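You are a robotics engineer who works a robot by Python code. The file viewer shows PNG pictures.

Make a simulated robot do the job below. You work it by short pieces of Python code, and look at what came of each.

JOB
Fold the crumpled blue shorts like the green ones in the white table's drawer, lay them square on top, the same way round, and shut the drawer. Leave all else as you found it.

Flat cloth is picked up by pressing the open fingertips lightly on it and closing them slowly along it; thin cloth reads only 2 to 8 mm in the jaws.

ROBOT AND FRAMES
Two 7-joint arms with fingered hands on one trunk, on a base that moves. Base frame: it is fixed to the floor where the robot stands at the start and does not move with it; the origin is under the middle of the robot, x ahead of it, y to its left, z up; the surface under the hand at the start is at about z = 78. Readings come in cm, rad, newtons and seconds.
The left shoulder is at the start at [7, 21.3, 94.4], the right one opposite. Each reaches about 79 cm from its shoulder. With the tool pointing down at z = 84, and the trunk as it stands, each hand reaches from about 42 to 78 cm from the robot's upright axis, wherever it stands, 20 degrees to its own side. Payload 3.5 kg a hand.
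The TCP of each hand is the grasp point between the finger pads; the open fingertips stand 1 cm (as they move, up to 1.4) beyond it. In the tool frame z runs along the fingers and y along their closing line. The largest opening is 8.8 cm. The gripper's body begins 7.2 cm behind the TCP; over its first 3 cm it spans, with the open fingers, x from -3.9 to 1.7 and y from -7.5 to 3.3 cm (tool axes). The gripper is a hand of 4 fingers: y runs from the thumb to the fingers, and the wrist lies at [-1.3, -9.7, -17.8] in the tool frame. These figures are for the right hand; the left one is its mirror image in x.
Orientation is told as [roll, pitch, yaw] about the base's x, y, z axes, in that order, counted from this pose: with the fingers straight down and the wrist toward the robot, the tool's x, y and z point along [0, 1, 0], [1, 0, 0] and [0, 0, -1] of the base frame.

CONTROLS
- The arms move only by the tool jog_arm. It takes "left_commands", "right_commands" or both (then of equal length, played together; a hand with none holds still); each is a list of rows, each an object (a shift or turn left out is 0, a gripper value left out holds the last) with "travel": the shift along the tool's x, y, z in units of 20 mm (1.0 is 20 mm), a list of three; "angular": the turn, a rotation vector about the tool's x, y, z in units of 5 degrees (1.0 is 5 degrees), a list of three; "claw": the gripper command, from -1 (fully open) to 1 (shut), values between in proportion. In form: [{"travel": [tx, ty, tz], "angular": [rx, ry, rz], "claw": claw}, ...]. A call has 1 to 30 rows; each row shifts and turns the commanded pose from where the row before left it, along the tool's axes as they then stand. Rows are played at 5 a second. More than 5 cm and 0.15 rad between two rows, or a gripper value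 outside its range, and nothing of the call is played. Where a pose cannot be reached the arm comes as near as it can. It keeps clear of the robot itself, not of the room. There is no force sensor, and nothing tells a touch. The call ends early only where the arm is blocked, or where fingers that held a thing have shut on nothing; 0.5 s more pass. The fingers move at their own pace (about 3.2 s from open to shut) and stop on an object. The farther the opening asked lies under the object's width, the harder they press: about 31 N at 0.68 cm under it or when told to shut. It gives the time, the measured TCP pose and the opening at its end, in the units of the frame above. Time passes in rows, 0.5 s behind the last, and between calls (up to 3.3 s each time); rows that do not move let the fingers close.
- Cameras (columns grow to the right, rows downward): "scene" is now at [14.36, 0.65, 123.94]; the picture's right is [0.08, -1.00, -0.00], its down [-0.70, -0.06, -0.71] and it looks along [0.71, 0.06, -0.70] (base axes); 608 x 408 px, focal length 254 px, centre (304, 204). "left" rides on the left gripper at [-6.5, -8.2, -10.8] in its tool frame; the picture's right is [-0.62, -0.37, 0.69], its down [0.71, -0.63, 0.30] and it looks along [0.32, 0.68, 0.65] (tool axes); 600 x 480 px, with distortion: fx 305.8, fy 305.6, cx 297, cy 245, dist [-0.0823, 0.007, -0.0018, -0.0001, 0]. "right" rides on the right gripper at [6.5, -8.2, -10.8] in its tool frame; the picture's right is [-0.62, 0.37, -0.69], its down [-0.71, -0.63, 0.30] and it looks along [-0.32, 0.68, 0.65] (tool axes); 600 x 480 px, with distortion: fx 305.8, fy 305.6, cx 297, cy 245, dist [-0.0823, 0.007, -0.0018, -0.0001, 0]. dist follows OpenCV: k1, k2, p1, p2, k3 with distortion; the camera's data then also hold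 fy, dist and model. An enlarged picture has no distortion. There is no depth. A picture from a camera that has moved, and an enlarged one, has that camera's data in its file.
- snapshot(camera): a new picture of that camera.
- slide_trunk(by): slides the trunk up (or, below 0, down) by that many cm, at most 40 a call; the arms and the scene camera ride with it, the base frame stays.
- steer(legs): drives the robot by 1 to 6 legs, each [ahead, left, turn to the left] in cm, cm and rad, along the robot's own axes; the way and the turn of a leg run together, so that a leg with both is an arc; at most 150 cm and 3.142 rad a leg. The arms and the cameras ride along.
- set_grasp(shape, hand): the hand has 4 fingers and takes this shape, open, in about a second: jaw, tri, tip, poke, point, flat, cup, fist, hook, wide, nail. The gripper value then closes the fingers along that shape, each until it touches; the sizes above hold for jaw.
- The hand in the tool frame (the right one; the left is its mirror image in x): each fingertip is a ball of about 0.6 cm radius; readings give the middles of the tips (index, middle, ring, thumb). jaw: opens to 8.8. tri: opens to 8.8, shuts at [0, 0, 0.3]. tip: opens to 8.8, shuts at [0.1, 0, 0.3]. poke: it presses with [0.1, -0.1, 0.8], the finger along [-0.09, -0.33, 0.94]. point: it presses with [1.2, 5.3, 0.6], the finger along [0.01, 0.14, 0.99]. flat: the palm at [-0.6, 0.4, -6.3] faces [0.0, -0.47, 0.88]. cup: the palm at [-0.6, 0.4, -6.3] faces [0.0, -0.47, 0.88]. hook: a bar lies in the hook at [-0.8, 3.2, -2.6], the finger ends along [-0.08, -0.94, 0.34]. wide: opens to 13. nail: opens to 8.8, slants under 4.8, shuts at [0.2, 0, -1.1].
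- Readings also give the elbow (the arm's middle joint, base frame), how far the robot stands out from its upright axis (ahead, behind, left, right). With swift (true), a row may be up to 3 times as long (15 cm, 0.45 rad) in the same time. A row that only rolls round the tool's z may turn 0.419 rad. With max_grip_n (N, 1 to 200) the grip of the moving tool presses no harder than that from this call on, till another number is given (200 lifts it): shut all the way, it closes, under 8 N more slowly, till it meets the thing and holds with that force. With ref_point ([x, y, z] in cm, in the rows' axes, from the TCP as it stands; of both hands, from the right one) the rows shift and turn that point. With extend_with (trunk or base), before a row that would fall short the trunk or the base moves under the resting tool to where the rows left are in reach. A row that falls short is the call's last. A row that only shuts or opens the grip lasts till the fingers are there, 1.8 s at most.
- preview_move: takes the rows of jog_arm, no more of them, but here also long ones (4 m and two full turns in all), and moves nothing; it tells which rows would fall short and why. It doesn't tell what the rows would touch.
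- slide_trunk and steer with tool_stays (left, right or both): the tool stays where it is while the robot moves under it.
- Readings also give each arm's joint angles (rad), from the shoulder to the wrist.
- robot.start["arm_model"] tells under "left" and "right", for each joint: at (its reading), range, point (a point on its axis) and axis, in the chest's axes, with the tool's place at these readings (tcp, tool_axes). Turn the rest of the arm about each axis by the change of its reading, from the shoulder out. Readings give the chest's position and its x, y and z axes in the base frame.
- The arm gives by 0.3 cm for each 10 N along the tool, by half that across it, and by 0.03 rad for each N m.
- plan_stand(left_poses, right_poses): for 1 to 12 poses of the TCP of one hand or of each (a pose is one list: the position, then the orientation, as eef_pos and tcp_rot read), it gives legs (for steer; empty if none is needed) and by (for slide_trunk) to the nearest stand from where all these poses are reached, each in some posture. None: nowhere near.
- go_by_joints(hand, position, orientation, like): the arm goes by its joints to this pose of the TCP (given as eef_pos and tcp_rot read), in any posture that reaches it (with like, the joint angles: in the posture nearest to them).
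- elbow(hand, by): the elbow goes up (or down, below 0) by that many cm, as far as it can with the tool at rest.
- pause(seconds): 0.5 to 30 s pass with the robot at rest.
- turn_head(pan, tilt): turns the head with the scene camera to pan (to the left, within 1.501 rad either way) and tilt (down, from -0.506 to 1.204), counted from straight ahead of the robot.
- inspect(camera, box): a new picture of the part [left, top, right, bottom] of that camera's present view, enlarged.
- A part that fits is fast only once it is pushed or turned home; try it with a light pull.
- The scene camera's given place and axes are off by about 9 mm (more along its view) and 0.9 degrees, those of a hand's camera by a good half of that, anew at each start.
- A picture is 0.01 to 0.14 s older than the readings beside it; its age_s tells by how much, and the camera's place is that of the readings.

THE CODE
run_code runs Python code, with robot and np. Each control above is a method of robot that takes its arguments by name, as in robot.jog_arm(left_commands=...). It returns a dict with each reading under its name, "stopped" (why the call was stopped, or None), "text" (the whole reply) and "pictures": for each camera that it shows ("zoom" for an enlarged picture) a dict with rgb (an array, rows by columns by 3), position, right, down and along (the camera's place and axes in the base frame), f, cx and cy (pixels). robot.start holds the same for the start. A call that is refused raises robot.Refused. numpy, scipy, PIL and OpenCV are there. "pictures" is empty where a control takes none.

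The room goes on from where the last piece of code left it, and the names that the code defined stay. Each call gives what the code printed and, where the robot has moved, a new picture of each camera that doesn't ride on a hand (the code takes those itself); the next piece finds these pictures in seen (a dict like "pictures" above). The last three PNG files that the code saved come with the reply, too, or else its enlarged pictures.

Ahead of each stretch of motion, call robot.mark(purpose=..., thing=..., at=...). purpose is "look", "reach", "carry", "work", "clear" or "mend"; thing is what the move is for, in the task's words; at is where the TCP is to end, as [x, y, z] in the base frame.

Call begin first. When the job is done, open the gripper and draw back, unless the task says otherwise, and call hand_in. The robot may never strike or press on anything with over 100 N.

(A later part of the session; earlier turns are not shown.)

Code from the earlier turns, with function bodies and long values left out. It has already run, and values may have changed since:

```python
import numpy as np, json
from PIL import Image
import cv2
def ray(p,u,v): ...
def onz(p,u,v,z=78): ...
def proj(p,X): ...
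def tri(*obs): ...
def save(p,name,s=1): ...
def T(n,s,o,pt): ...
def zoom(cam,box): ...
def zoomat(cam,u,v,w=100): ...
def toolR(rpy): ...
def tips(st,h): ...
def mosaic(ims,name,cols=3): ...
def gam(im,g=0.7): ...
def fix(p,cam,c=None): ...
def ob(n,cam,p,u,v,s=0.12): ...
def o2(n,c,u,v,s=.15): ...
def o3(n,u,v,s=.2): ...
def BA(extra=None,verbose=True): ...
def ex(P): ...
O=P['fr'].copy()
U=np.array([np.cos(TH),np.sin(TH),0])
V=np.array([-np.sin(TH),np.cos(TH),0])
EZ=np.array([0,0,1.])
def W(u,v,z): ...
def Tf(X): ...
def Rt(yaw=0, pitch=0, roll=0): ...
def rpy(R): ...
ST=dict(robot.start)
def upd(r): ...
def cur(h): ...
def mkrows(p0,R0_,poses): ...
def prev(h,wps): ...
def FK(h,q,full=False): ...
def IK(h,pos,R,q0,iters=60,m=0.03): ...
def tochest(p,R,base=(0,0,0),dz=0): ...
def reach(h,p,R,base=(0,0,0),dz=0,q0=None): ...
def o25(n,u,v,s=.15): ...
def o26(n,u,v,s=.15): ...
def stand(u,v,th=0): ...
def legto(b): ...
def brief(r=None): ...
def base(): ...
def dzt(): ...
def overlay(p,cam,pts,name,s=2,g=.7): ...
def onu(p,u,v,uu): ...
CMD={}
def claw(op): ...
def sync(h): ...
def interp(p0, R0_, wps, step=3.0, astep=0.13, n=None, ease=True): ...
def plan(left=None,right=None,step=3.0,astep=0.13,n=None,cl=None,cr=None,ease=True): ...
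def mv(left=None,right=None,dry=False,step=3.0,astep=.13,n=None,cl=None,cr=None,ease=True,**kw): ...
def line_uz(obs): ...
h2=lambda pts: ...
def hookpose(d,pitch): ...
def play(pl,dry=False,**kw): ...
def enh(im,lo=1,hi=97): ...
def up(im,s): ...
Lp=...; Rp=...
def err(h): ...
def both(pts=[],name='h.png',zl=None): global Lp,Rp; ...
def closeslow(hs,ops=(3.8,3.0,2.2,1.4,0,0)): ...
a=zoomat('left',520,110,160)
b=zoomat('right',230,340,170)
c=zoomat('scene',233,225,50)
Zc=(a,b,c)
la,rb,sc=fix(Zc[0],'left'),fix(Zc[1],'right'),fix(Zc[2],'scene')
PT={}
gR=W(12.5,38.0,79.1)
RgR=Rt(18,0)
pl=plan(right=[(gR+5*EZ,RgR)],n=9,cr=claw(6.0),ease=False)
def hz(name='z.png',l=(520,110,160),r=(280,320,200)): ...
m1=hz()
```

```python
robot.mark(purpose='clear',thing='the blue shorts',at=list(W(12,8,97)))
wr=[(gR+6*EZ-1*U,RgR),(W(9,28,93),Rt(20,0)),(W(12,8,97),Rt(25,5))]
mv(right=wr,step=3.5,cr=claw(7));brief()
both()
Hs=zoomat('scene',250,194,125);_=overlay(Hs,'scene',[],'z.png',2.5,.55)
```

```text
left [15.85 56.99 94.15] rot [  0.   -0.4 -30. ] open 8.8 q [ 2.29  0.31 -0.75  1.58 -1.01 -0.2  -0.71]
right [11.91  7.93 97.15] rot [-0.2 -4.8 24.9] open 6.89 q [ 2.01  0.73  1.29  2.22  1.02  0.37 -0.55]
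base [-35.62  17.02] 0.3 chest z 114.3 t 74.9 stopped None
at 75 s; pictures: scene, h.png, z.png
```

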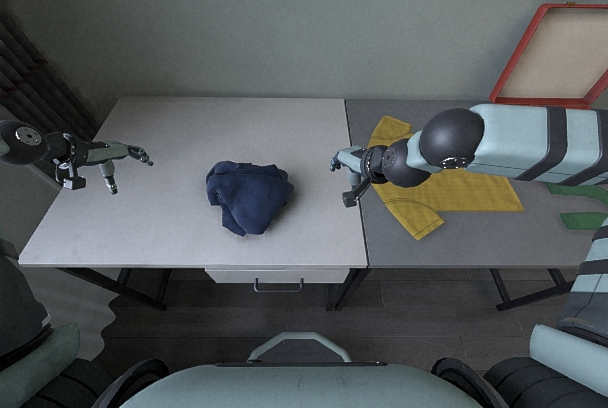

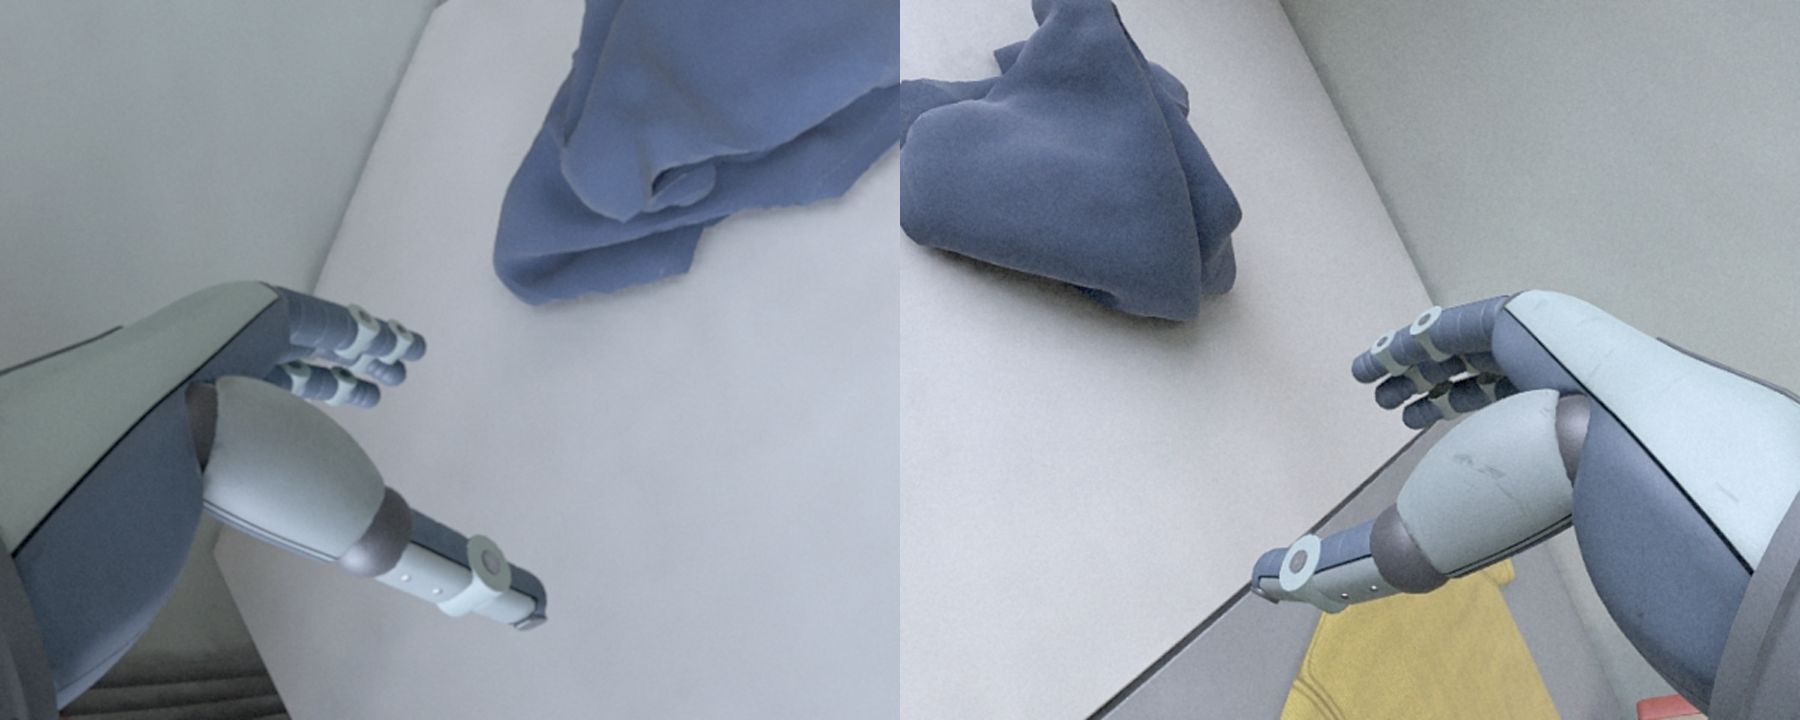

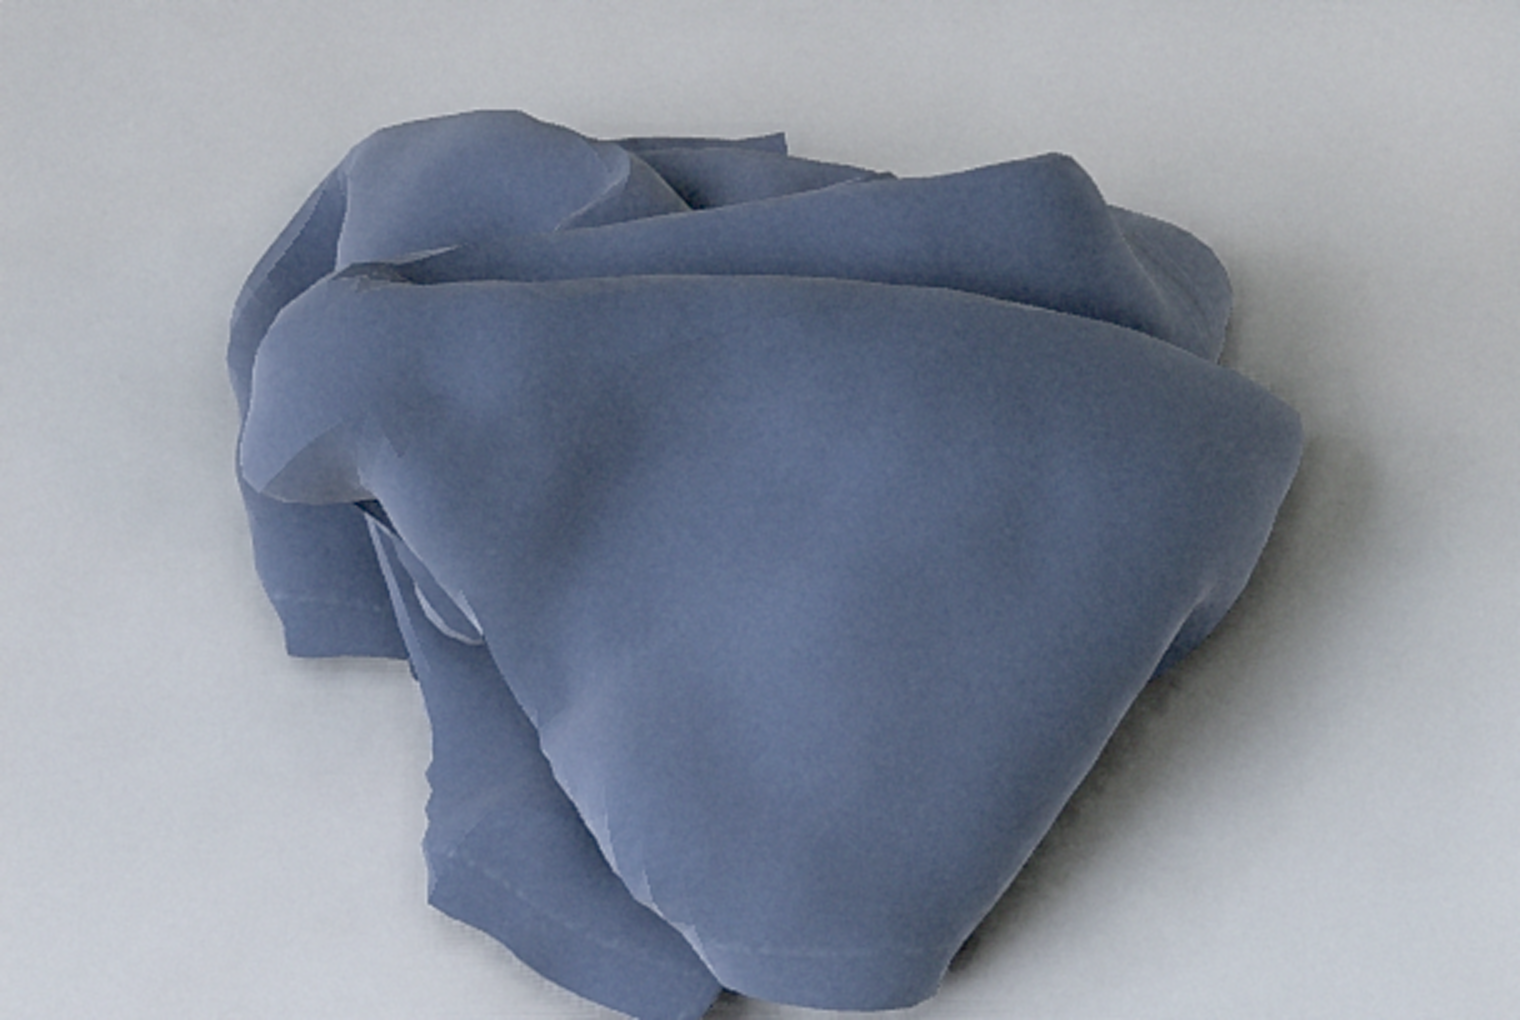

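```python
Hf=fix(Hs,'scene');Lf=fix(Lp,'left');Rf=fix(Rp,'right')
def s25(a): return (a[0]/2.5-.3,a[1]/2.5-.3)
def l15(a): return (a[0]/1.5-.17,a[1]/1.5-.17)
def r15(a): return ((a[0]-900)/1.5-.17,a[1]/1.5-.17)
for n,a,b in (('Atip',(245,478),(627,220)),('back',(350,272),(562,150)),('notch',(372,490),(655,175)),('ha',(287,655),(690,273)),('hb',(428,903),(840,197))):
    X,e=tri((Hf,*s25(a)),(Lf,*l15(b)));print(n,Tf(X),np.round(e,2))
for n,a,b in (('ha',(287,655),(994,49)),('back',(370,272),(1113,3)),('tipR',(1302,420),(1197,316)),('farR',(1060,155),(1241,215))):
    X,e=tri((Hf,*s25(a)),(Rf,*r15(b)));print(n,Tf(X),np.round(e,2))
```

```text
Atip [18.92 43.18 84.26] [0.44 0.44]
back [22.22 40.6  87.52] [0.4 0.4]
notch [18.54 40.29 84.06] [0.26 0.26]
ha [17.46 43.5  78.77] [0.28 0.28]
hb [10.82 38.88 78.91] [0.37 0.37]
ha [17.66 43.79 78.08] [0.08 0.08]
back [21.75 40.   87.5 ] [0.01 0.01]
tipR [24.07 19.41 79.28] [0.05 0.05]
farR [28.35 25.32 84.21] [0.03 0.03]
at 75 s; pictures: none, as the robot has not moved
```

```python
gL=W(20.8,39.8,84.3);RgL=Rt(-12,5)
robot.mark(purpose='reach',thing='the top fold of the blue shorts',at=list(gL))
pl=plan(left=[(W(20,45,93.5),Rt(-18,4)),(gL+6*EZ,RgL),(gL,RgL)],step=2.6,cl=claw(7.8))
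t=play(pl,dry=True);print(t)
if 'every' in t:
    play(pl,max_grip_n=15);print(err('left'))
    m1=hz(l=(320,290,260),r=(130,100,260))
    closeslow(['left'],(5.5,3.5,0,0));print(err('left'),ST['left_opening'],np.array(ST['left_fingertips']))
    mosaic(m1+hz(l=(320,290,260),r=(130,100,260)),'z.png',2)
```

```text
every row is in reach
[-0.09 -0.12  0.32]
[-0.08 -0.08  0.27] 1.81 [[-0.52  1.09  0.19]
 [ 0.9   1.35  0.05]
 [ 2.34  1.32  0.04]
 [-0.06 -0.3  -0.05]]
at 81 s; pictures: scene, z.png
```

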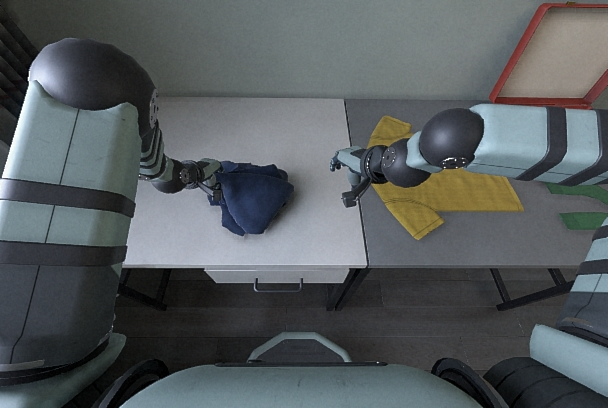

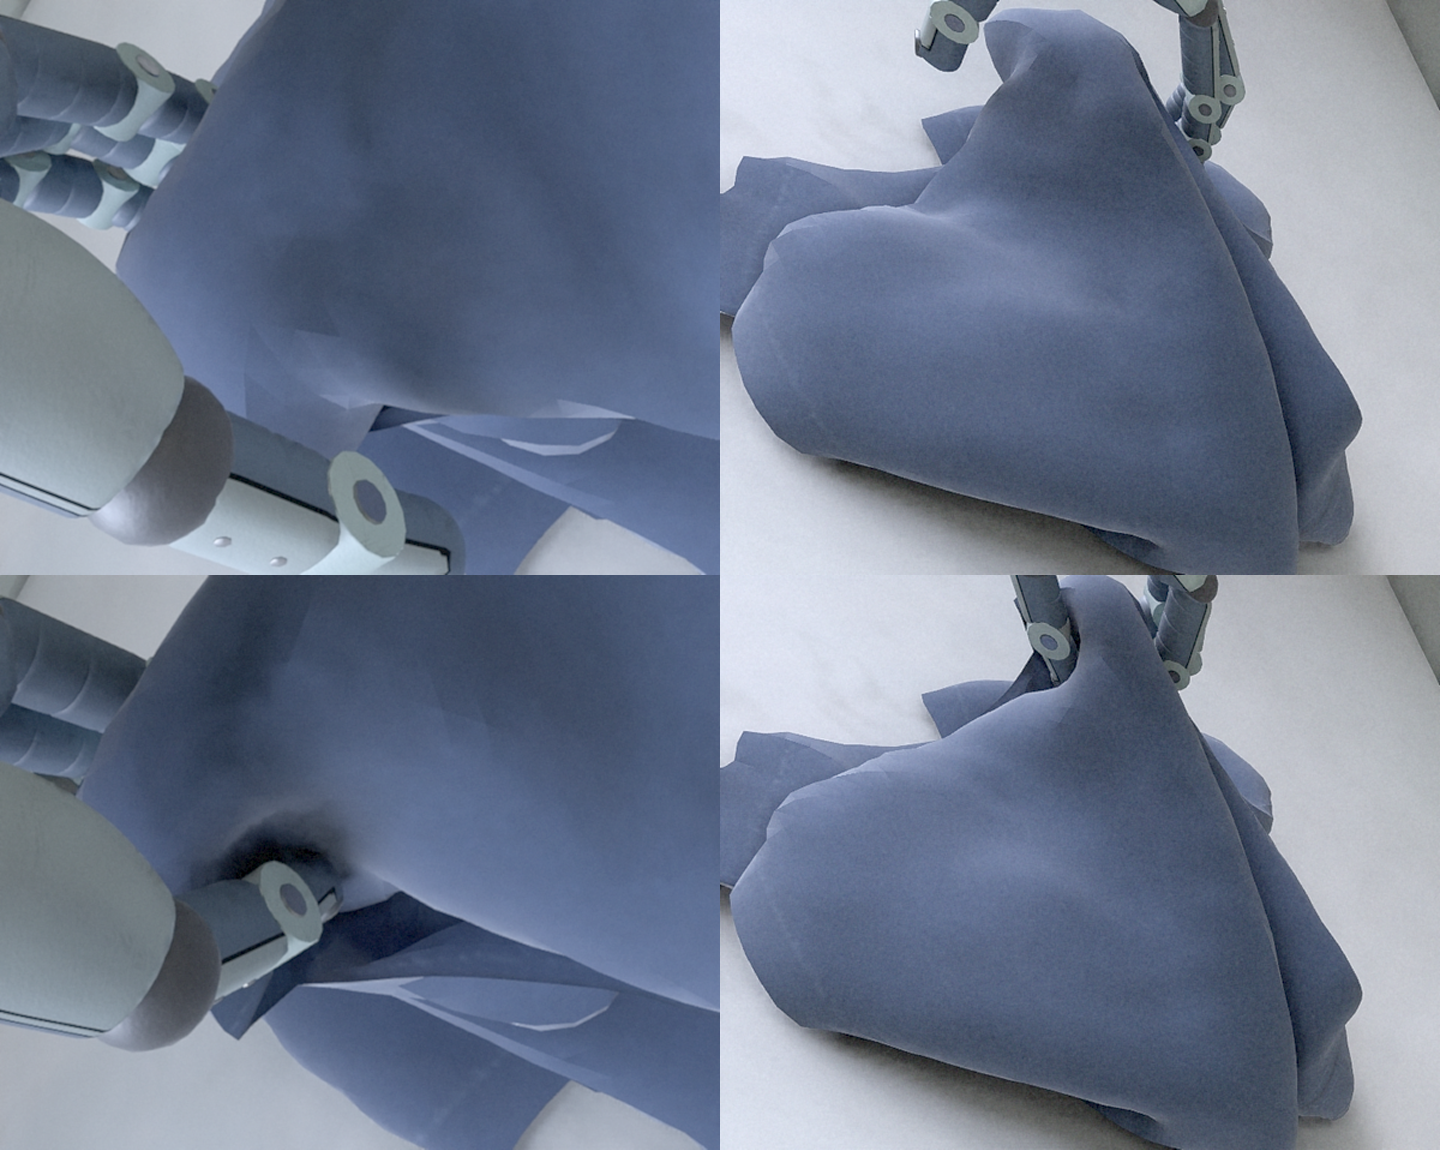

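```python
wl=[(W(20.5,39,95),RgL),(W(19,36,110),Rt(-20,25)),(W(18,34,124),Rt(-25,45))]
pl=plan(left=wl,step=2.5)
t=play(pl,dry=True);print(t)
if 'every' in t:
    robot.mark(purpose='work',thing='the blue shorts (lift to hang)',at=list(wl[-1][0]))
    play(pl);brief();print(np.array(ST['left_fingertips']))
    both()
    Hs=zoomat('scene',230,160,260);_=overlay(Hs,'scene',[],'z.png',2.5,.55)
```

```text
every row is in reach
left [ 17.74  33.96 124.29] rot [ -0.3 -45.2 -24.9] open 0.73 q [ 2.96 -0.2  -0.57  2.1  -1.12  0.37 -0.37]
right [11.93  7.84 97.11] rot [-0.1 -4.8 24.9] open 6.89 q [ 2.01  0.73  1.29  2.21  1.02  0.37 -0.55]
base [-35.62  17.02] 0.3 chest z 114.29 t 85.2 stopped None
[[-0.39  1.11  0.36]
 [ 0.93  0.97  0.35]
 [ 2.4   0.5  -0.09]
 [-0.17 -0.25  0.02]]
at 88 s; pictures: scene, h.png, z.png
```

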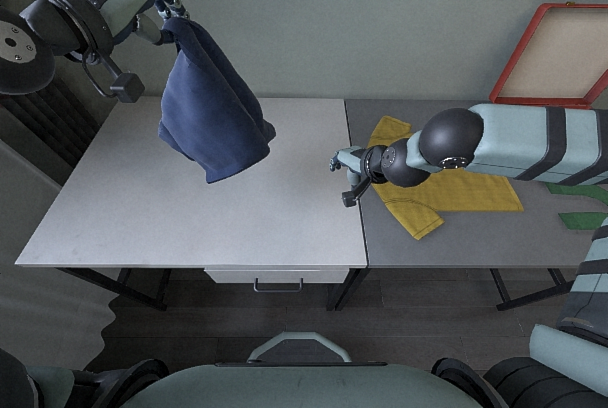

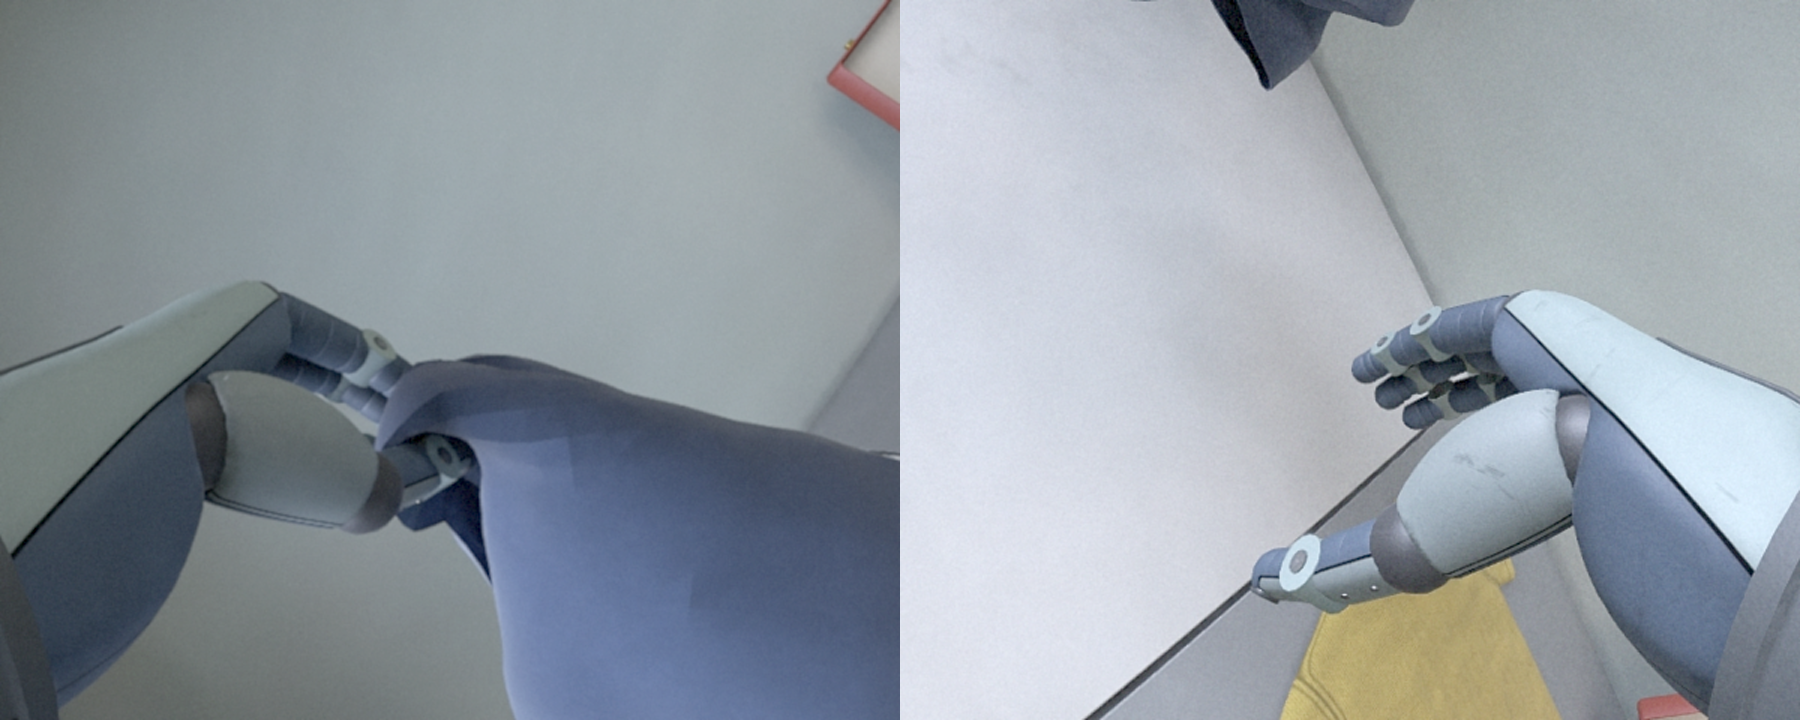

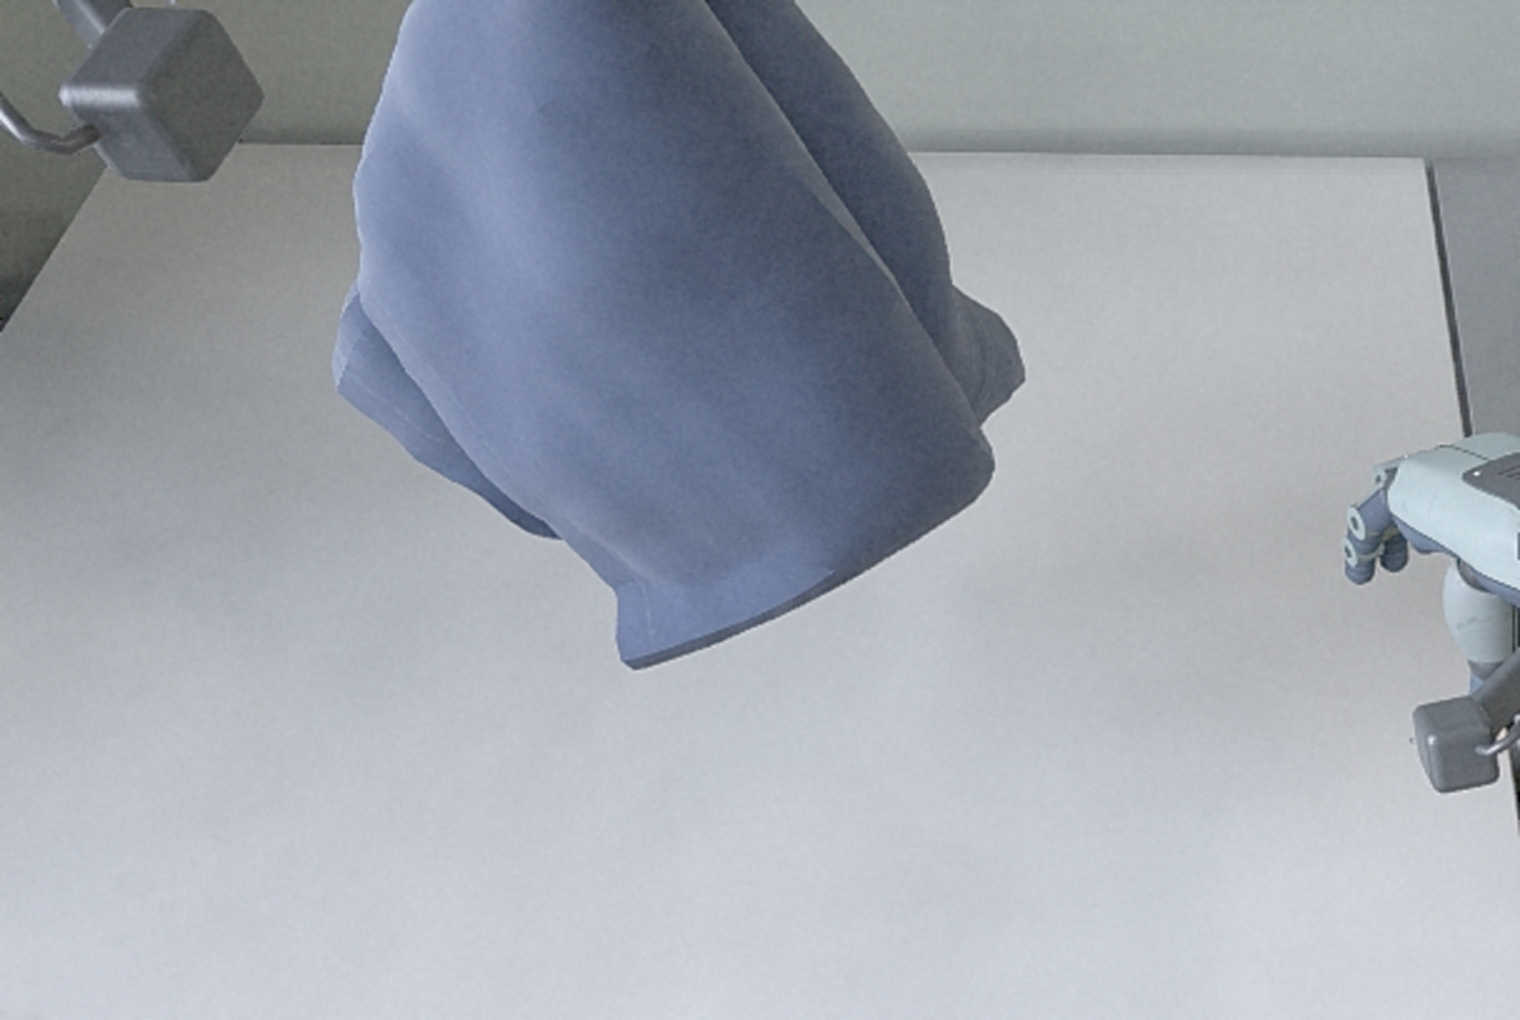

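```python
def camdir(h,R): return R@np.array([-0.32 if h=='right' else .32,.68,.65])
Rn=Rt(70,45);print(Tf(camdir('right',Rn)+O))
wr=[(W(13,7,98),Rn)]
pl=plan(right=wr,astep=.14)
t=play(pl,dry=True);print(t)
if 'every' in t:
    robot.mark(purpose='reach',thing='a corner of the hanging blue shorts',at=list(wr[-1][0]))
    play(pl);brief()
    Rp=robot.snapshot(camera='right')['pictures']['right'];_=overlay(Rp,'right',[],'r.png',2,.55)
    Hs=zoomat('scene',215,95,270);_=overlay(Hs,'scene',[],'z.png',2.5,.55)
```

```text
[0.62 0.77 0.02]
every row is in reach
left [ 17.7   33.95 124.27] rot [ -0.2 -45.2 -24.9] open 0.73 q [ 2.96 -0.19 -0.57  2.1  -1.12  0.37 -0.37]
right [12.86  6.75 98.08] rot [  0.  -45.   69.7] open 6.89 q [ 1.55  1.18  1.23  1.97 -0.11 -0.41 -1.79]
base [-35.62  17.02] 0.3 chest z 114.28 t 93.7 stopped None
at 95 s; pictures: scene, r.png, z.png
```

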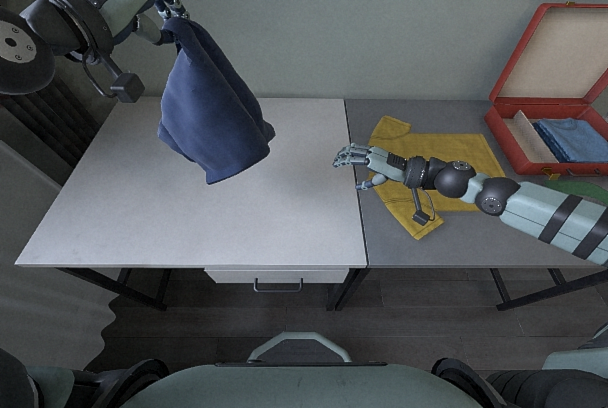

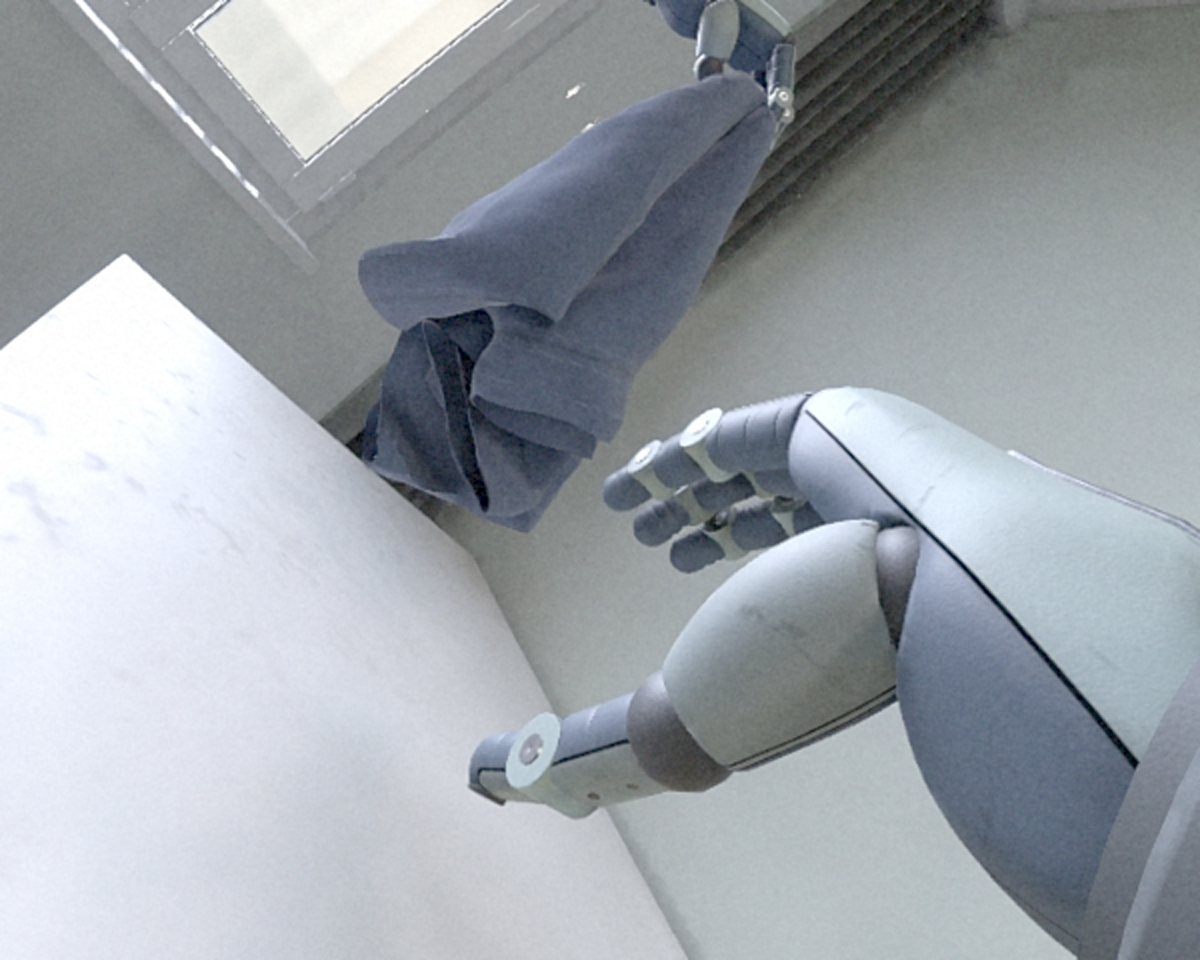

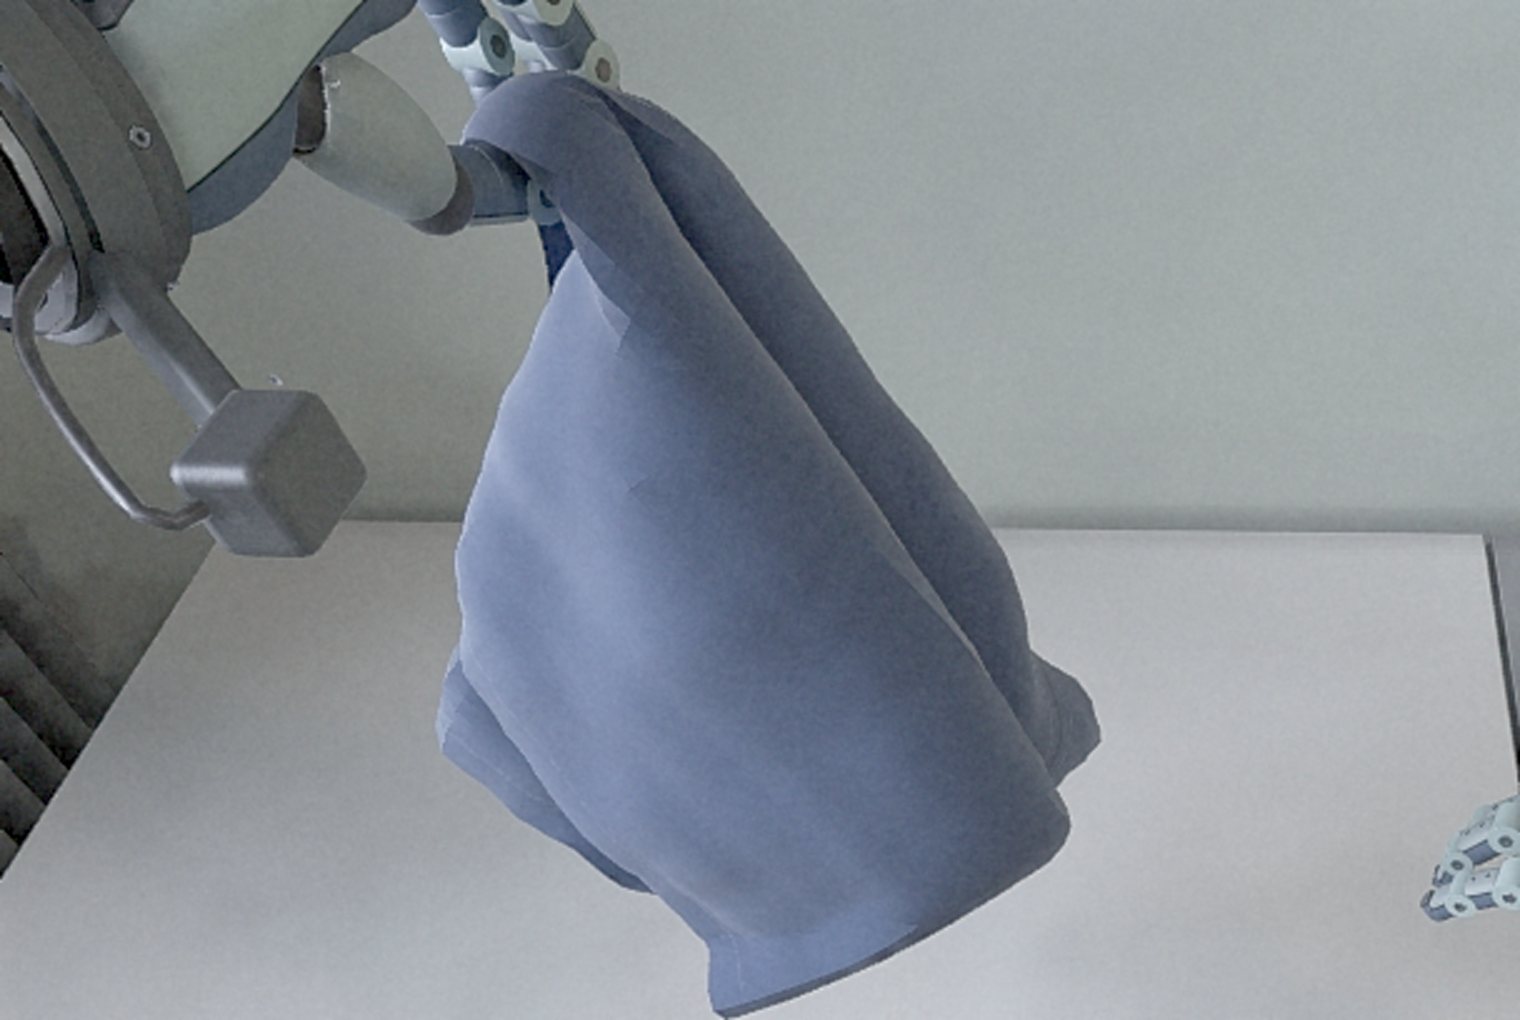

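```python
def upright(p,cam,size=(1200,1000),s=1.6,g=.5):
    # returns virtual upright camera picture (already calibrated)
    q=fix(p,cam);H,Wd=p['rgb'].shape[:2]
    o,a=ray(q,Wd/2,H/2);r_=np.cross(a,EZ);r_/=np.linalg.norm(r_);d_=np.cross(a,r_)
    f=p['f']*s*(a@q['along'])**-1
    vq=dict(position=o,right=r_,down=d_,along=a,f=f,cx=size[0]/2,cy=size[1]/2)
    xx,yy=np.meshgrid(np.arange(size[0]),np.arange(size[1]))
    D=a+((xx-vq['cx'])/f)[...,None]*r_+((yy-vq['cy'])/f)[...,None]*d_
    c=np.stack([D@q['right'],D@q['down'],D@q['along']],-1);x=c[...,0]/c[...,2];y=c[...,1]/c[...,2]
    if q.get('dist') is not None:
        k=q['dist'];r2=x*x+y*y;m=1+k[0]*r2+k[1]*r2*r2
        x,y=x*m+2*k[2]*x*y+k[3]*(r2+2*x*x),y*m+k[2]*(r2+2*y*y)+2*k[3]*x*y
    vq['rgb']=cv2.remap(gam(p['rgb'],g),(x*q['f']+q['cx']).astype(np.float32),(y*q.get('fy',q['f'])+q['cy']).astype(np.float32),cv2.INTER_CUBIC)
    return vq
a=zoomat('right',248,195,190);Va=upright(a,'right',(1300,1200),2.0,.5);save(Va,'a.png')
b=zoomat('right',265,230,90);Vb=upright(b,'right',(1200,1100),1.8,.45);save(Vb,'b.png')
```

```text
at 95 s; pictures: a.png, b.png
```

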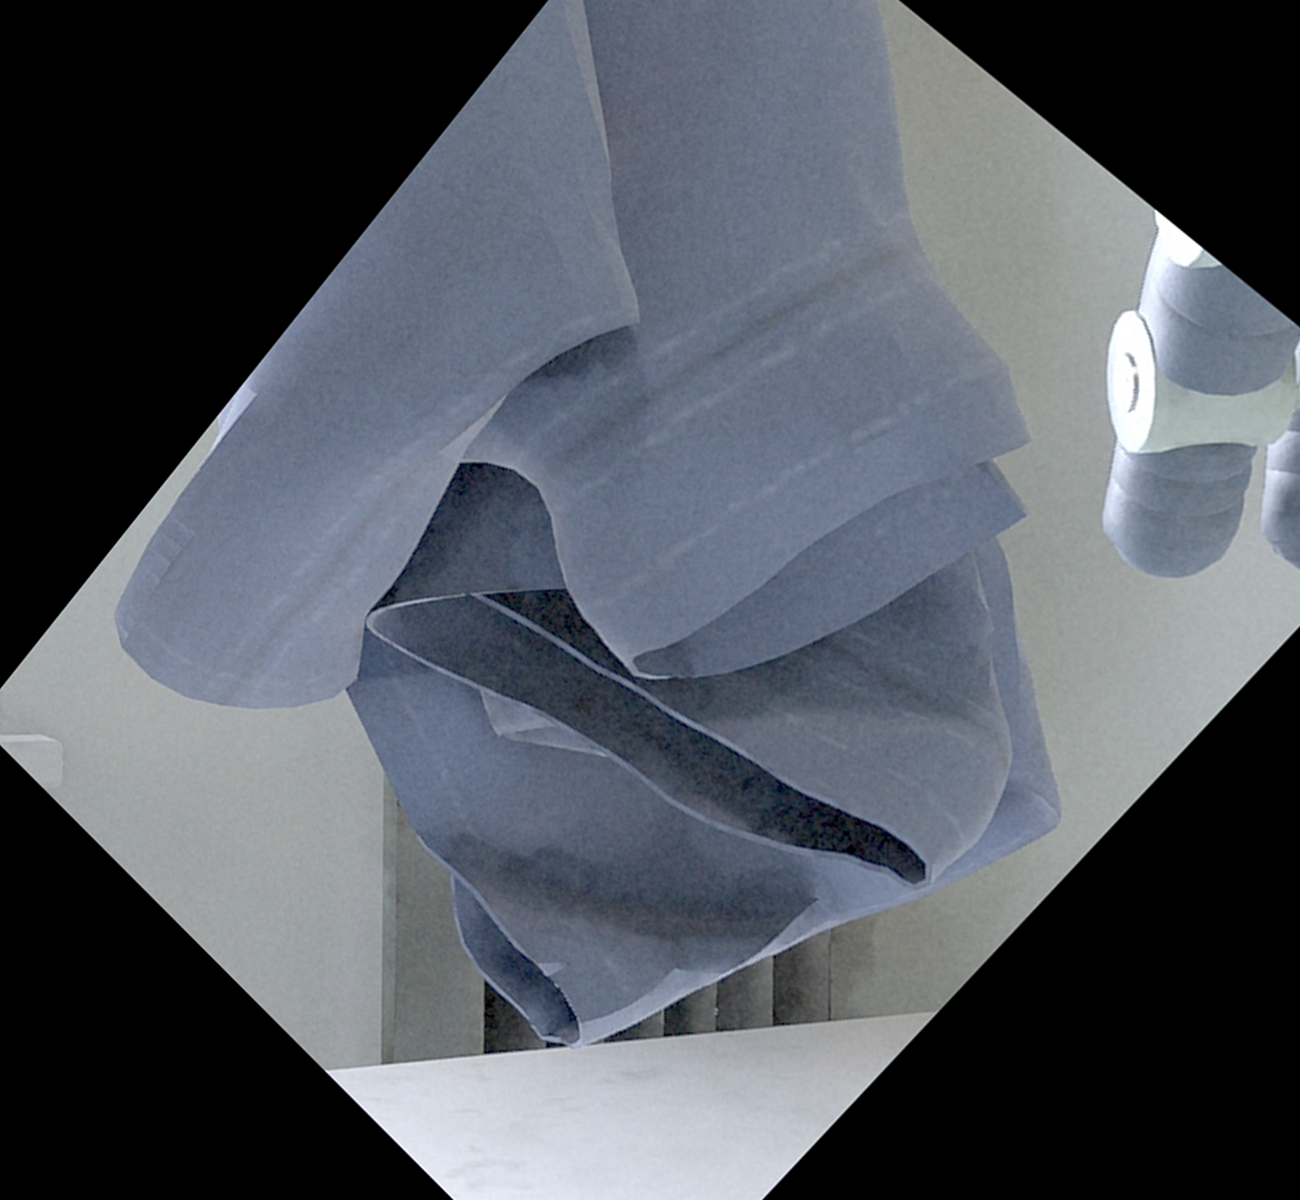

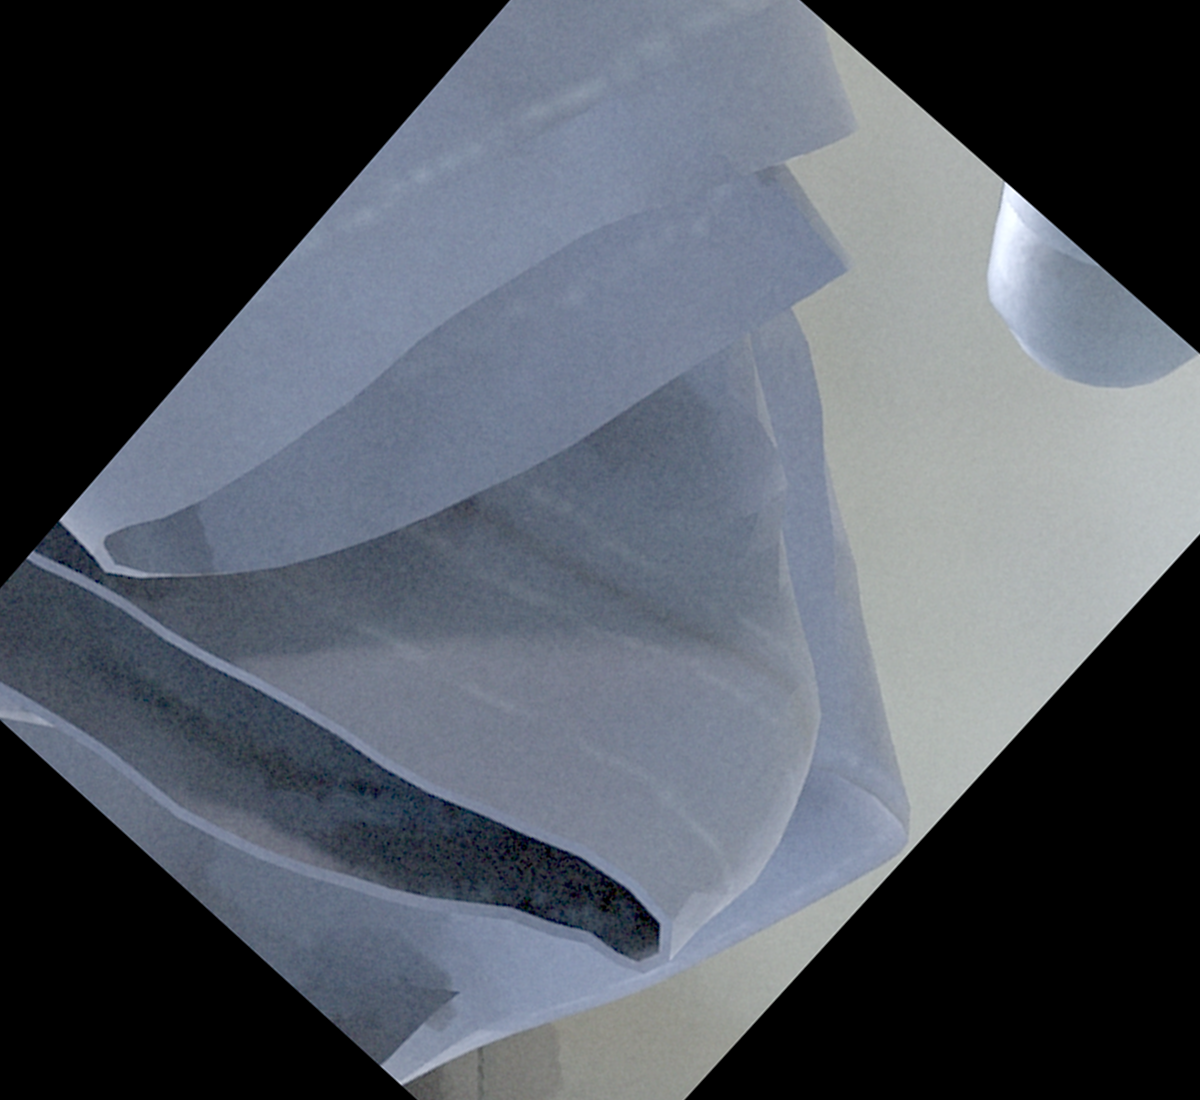

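```python
def epi(src,pts,dst,name,dr=(20,60),s=2.5,g=.55,raw=None):
    im=cv2.resize(gam(dst['rgb'],g) if raw is None else raw,None,fx=s,fy=s,interpolation=cv2.INTER_CUBIC)
    cols=[(255,0,0),(0,255,0),(255,255,0),(255,0,255),(0,255,255),(255,128,0),(255,255,255)]
    for k,pt in enumerate(pts):
        o,d=ray(src,*pt)
        for t in range(dr[0],dr[1]+1):
            q=proj(dst,o+t*d)[0];c=(int((q[0]+.5)*s),int((q[1]+.5)*s))
            cv2.circle(im,c,4 if t%5==0 else 2,cols[k%7],-1)
            if t%5==0: cv2.putText(im,str(t),(c[0]+4,c[1]-4),0,.5,cols[k%7],1)
    Image.fromarray(im).save(name)
Hs2=zoomat('scene',235,140,130);H2f=fix(Hs2,'scene')
pts=[(637,675),(1030,442),(1025,515),(928,882),(637,320),(120,630),(575,1045)]
epi(Va,pts,H2f,'e.png')
print(Tf(Va['position']))
for pt in pts:
    o,d=ray(Va,*pt);print(pt,[tuple(np.round(Tf(o+t*d),1)) for t in(30,35,40,45)])
```

```text
[ 1.91 -3.72 99.77]
(637, 675) [(np.float64(14.7), np.float64(23.4), np.float64(99.0)), (np.float64(16.9), np.float64(27.9), np.float64(98.9)), (np.float64(19.0), np.float64(32.4), np.float64(98.8)), (np.float64(21.1), np.float64(36.9), np.float64(98.6))]
(1030, 442) [(np.float64(19.8), np.float64(20.2), np.float64(102.6)), (np.float64(22.8), np.float64(24.1), np.float64(103.1)), (np.float64(25.8), np.float64(28.1), np.float64(103.5)), (np.float64(28.8), np.float64(32.1), np.float64(104.0))]
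(1025, 515) [(np.float64(19.8), np.float64(20.3), np.float64(101.5)), (np.float64(22.8), np.float64(24.3), np.float64(101.8)), (np.float64(25.8), np.float64(28.3), np.float64(102.1)), (np.float64(28.8), np.float64(32.3), np.float64(102.3))]
(928, 882) [(np.float64(18.5), np.float64(21.0), np.float64(95.9)), (np.float64(21.3), np.float64(25.1), np.float64(95.2)), (np.float64(24.0), np.float64(29.2), np.float64(94.6)), (np.float64(26.8), np.float64(33.3), np.float64(93.9))]
(637, 320) [(np.float64(14.6), np.float64(23.1), np.float64(104.5)), (np.float64(16.7), np.float64(27.5), np.float64(105.3)), (np.float64(18.8), np.float64(32.0), np.float64(106.1)), (np.float64(20.9), np.float64(36.4), np.float64(106.9))]
(120, 630) [(np.float64(7.3), np.float64(25.8), np.float64(99.7)), (np.float64(8.2), np.float64(30.7), np.float64(99.7)), (np.float64(9.1), np.float64(35.6), np.float64(99.7)), (np.float64(9.9), np.float64(40.6), np.float64(99.7))]
(575, 1045) [(np.float64(13.6), np.float64(23.2), np.float64(93.4)), (np.float64(15.5), np.float64(27.7), np.float64(92.4)), (np.float64(17.5), np.float64(32.1), np.float64(91.3)), (np.float64(19.4), np.float64(36.6), np.float64(90.2))]
at 95 s; pictures: e.png
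```

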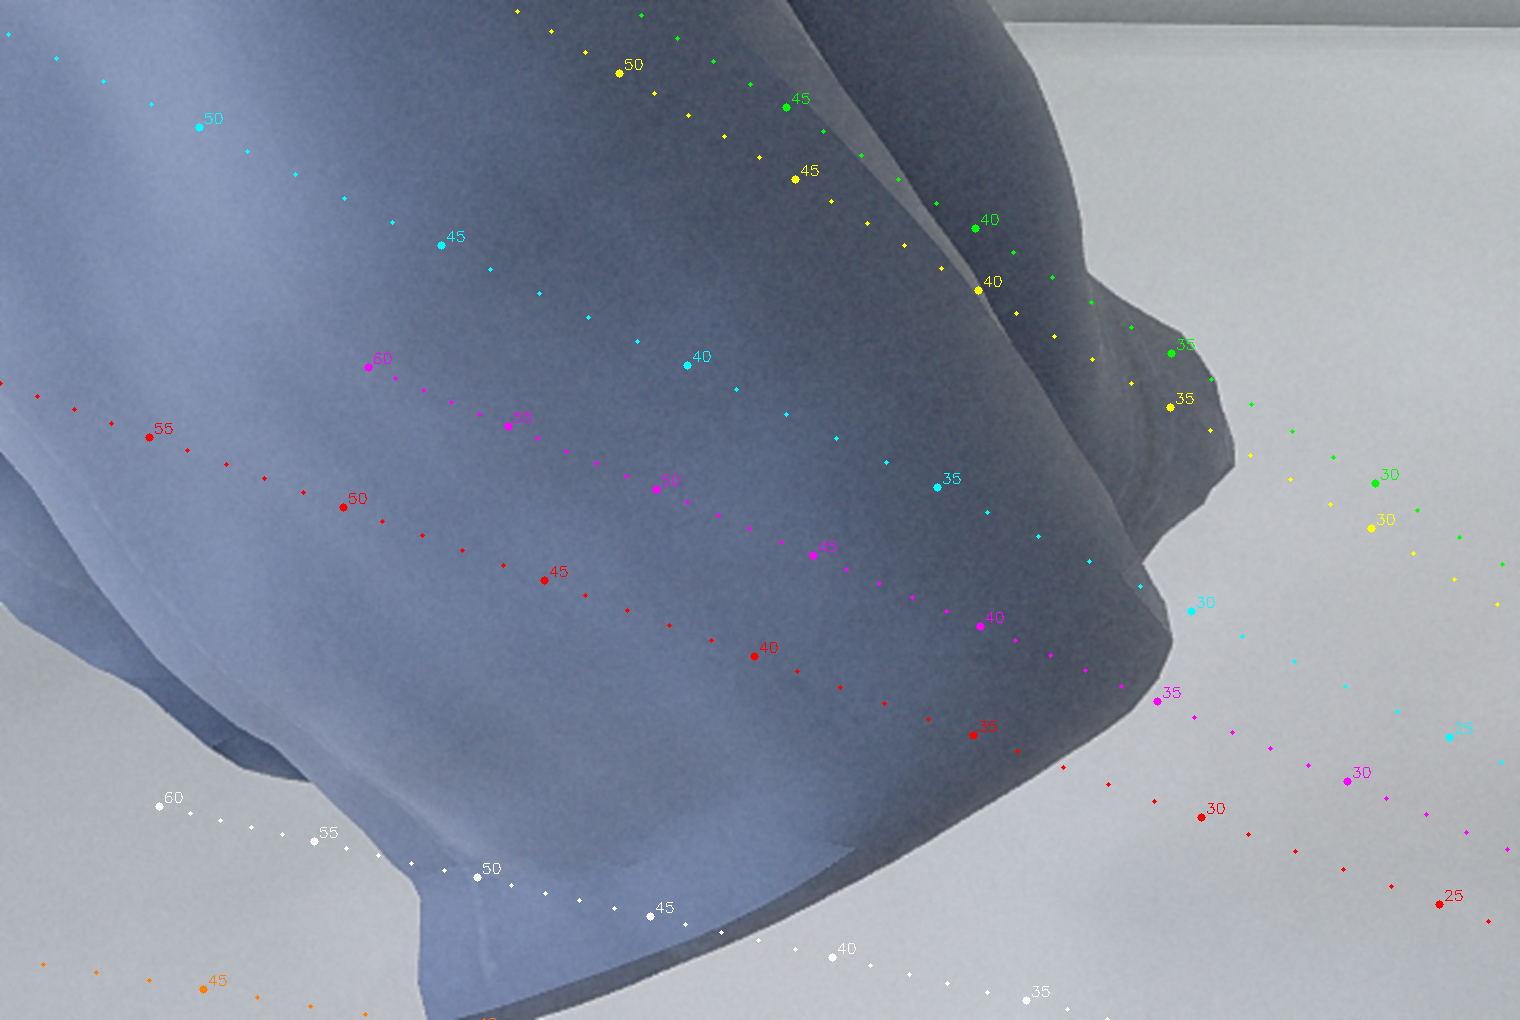

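```python
def Rzy(z,y):
    z=np.array(z,float);y=np.array(y,float);z=z[0]*U+z[1]*V+z[2]*EZ;y=y[0]*U+y[1]*V+y[2]*EZ
    z/=np.linalg.norm(z);y=y-z*(y@z);y/=np.linalg.norm(y);return np.array([np.cross(y,z),y,z]).T
def Rshake(h,az,down=0):
    a=np.radians(az);d=np.radians(down);s=1 if h=='right' else -1
    return Rzy([np.cos(a)*np.cos(d),np.sin(a)*np.cos(d),-np.sin(d)],[s*np.sin(a),-s*np.cos(a),0])
for uu in (20,26):
  for az,down in((70,0),(70,25),(55,20)):
    Rr=Rshake('right',az,down);c2=W(uu-2.6,26.7,97)
    print(uu,az,down,mv(left=[(W(uu,34,124),Rt(-95,45))],right=[(c2-17*Rr[:,2],Rr),(c2,Rr)],dry=True))
    q,e=reach('right',c2-17*Rr[:,2],Rr,base(),dzt());print('   ',q,e)
```

```text
20 70 0 every row is in reach
    [ 0.97  1.    1.33  2.2  -0.8   0.38 -0.75] 0.04654961359254099
20 70 25 every row is in reach
    [1.7  1.01 1.39 2.4  0.4  0.8  0.1 ] 0.017413349283186653
20 55 20 right hand would fall short: row 12, 13, 14 (row 12: joint 4 at its end (1 is at the shoulder); short by 0.5 cm and 0.07 rad; another posture of the arm reaches the last pose; with extend_with the robot looks for a place from which the rows are in reach)
    [ 2.23 -0.11  0.08  2.48 -1.44  1.43 -0.1 ] 2.0239888514225894
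26 70 0 left hand would fall short: row 18, 19 (row 18: the arm would meet the robot's body; short by 0.4 cm and 0.07 rad; no clear posture reaches the last pose from here; it does with the base 10.0 cm ahead and 0.0 to the left; it does with the tool turned by [-0.087, -0.367, 0.367] rad about the base axes; with extend_with the robot looks for a place from which the rows are in reach)
    [ 1.03  0.93  1.43  2.   -0.63  0.35 -0.56] 0.004335283949426945
26 70 25 left hand would fall short: row 17, 18 (row 17: the arm would meet the robot's body; short by 0.5 cm and 0.07 rad; no clear posture reaches the last pose from here; it does with the base 10.0 cm ahead and 0.0 to the left; it does with the tool turned by [-0.087, -0.367, 0.367] rad about the base axes; with extend_with the robot looks for a place from which the rows are in reach)
    [ 1.63  0.94  1.46  2.17  0.36  0.66 -0.  ] 0.010912008708525208
26 55 20 left hand would fall short: row 19, 20 (row 19: the arm would meet the robot's body; short by 0.4 cm and 0.052 rad; no clear posture reaches the last pose from here; it does with the base 10.0 cm ahead and 0.0 to the left; it does with the tool turned by [-0.087, -0.367, 0.367] rad about the base axes; with extend_with the robot looks for a place from which the rows are in reach)
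    [ 0.87  0.77  2.03  2.36  0.02  1.26 -0.61] 0.0486868397515257
at 95 s; pictures: scene
```

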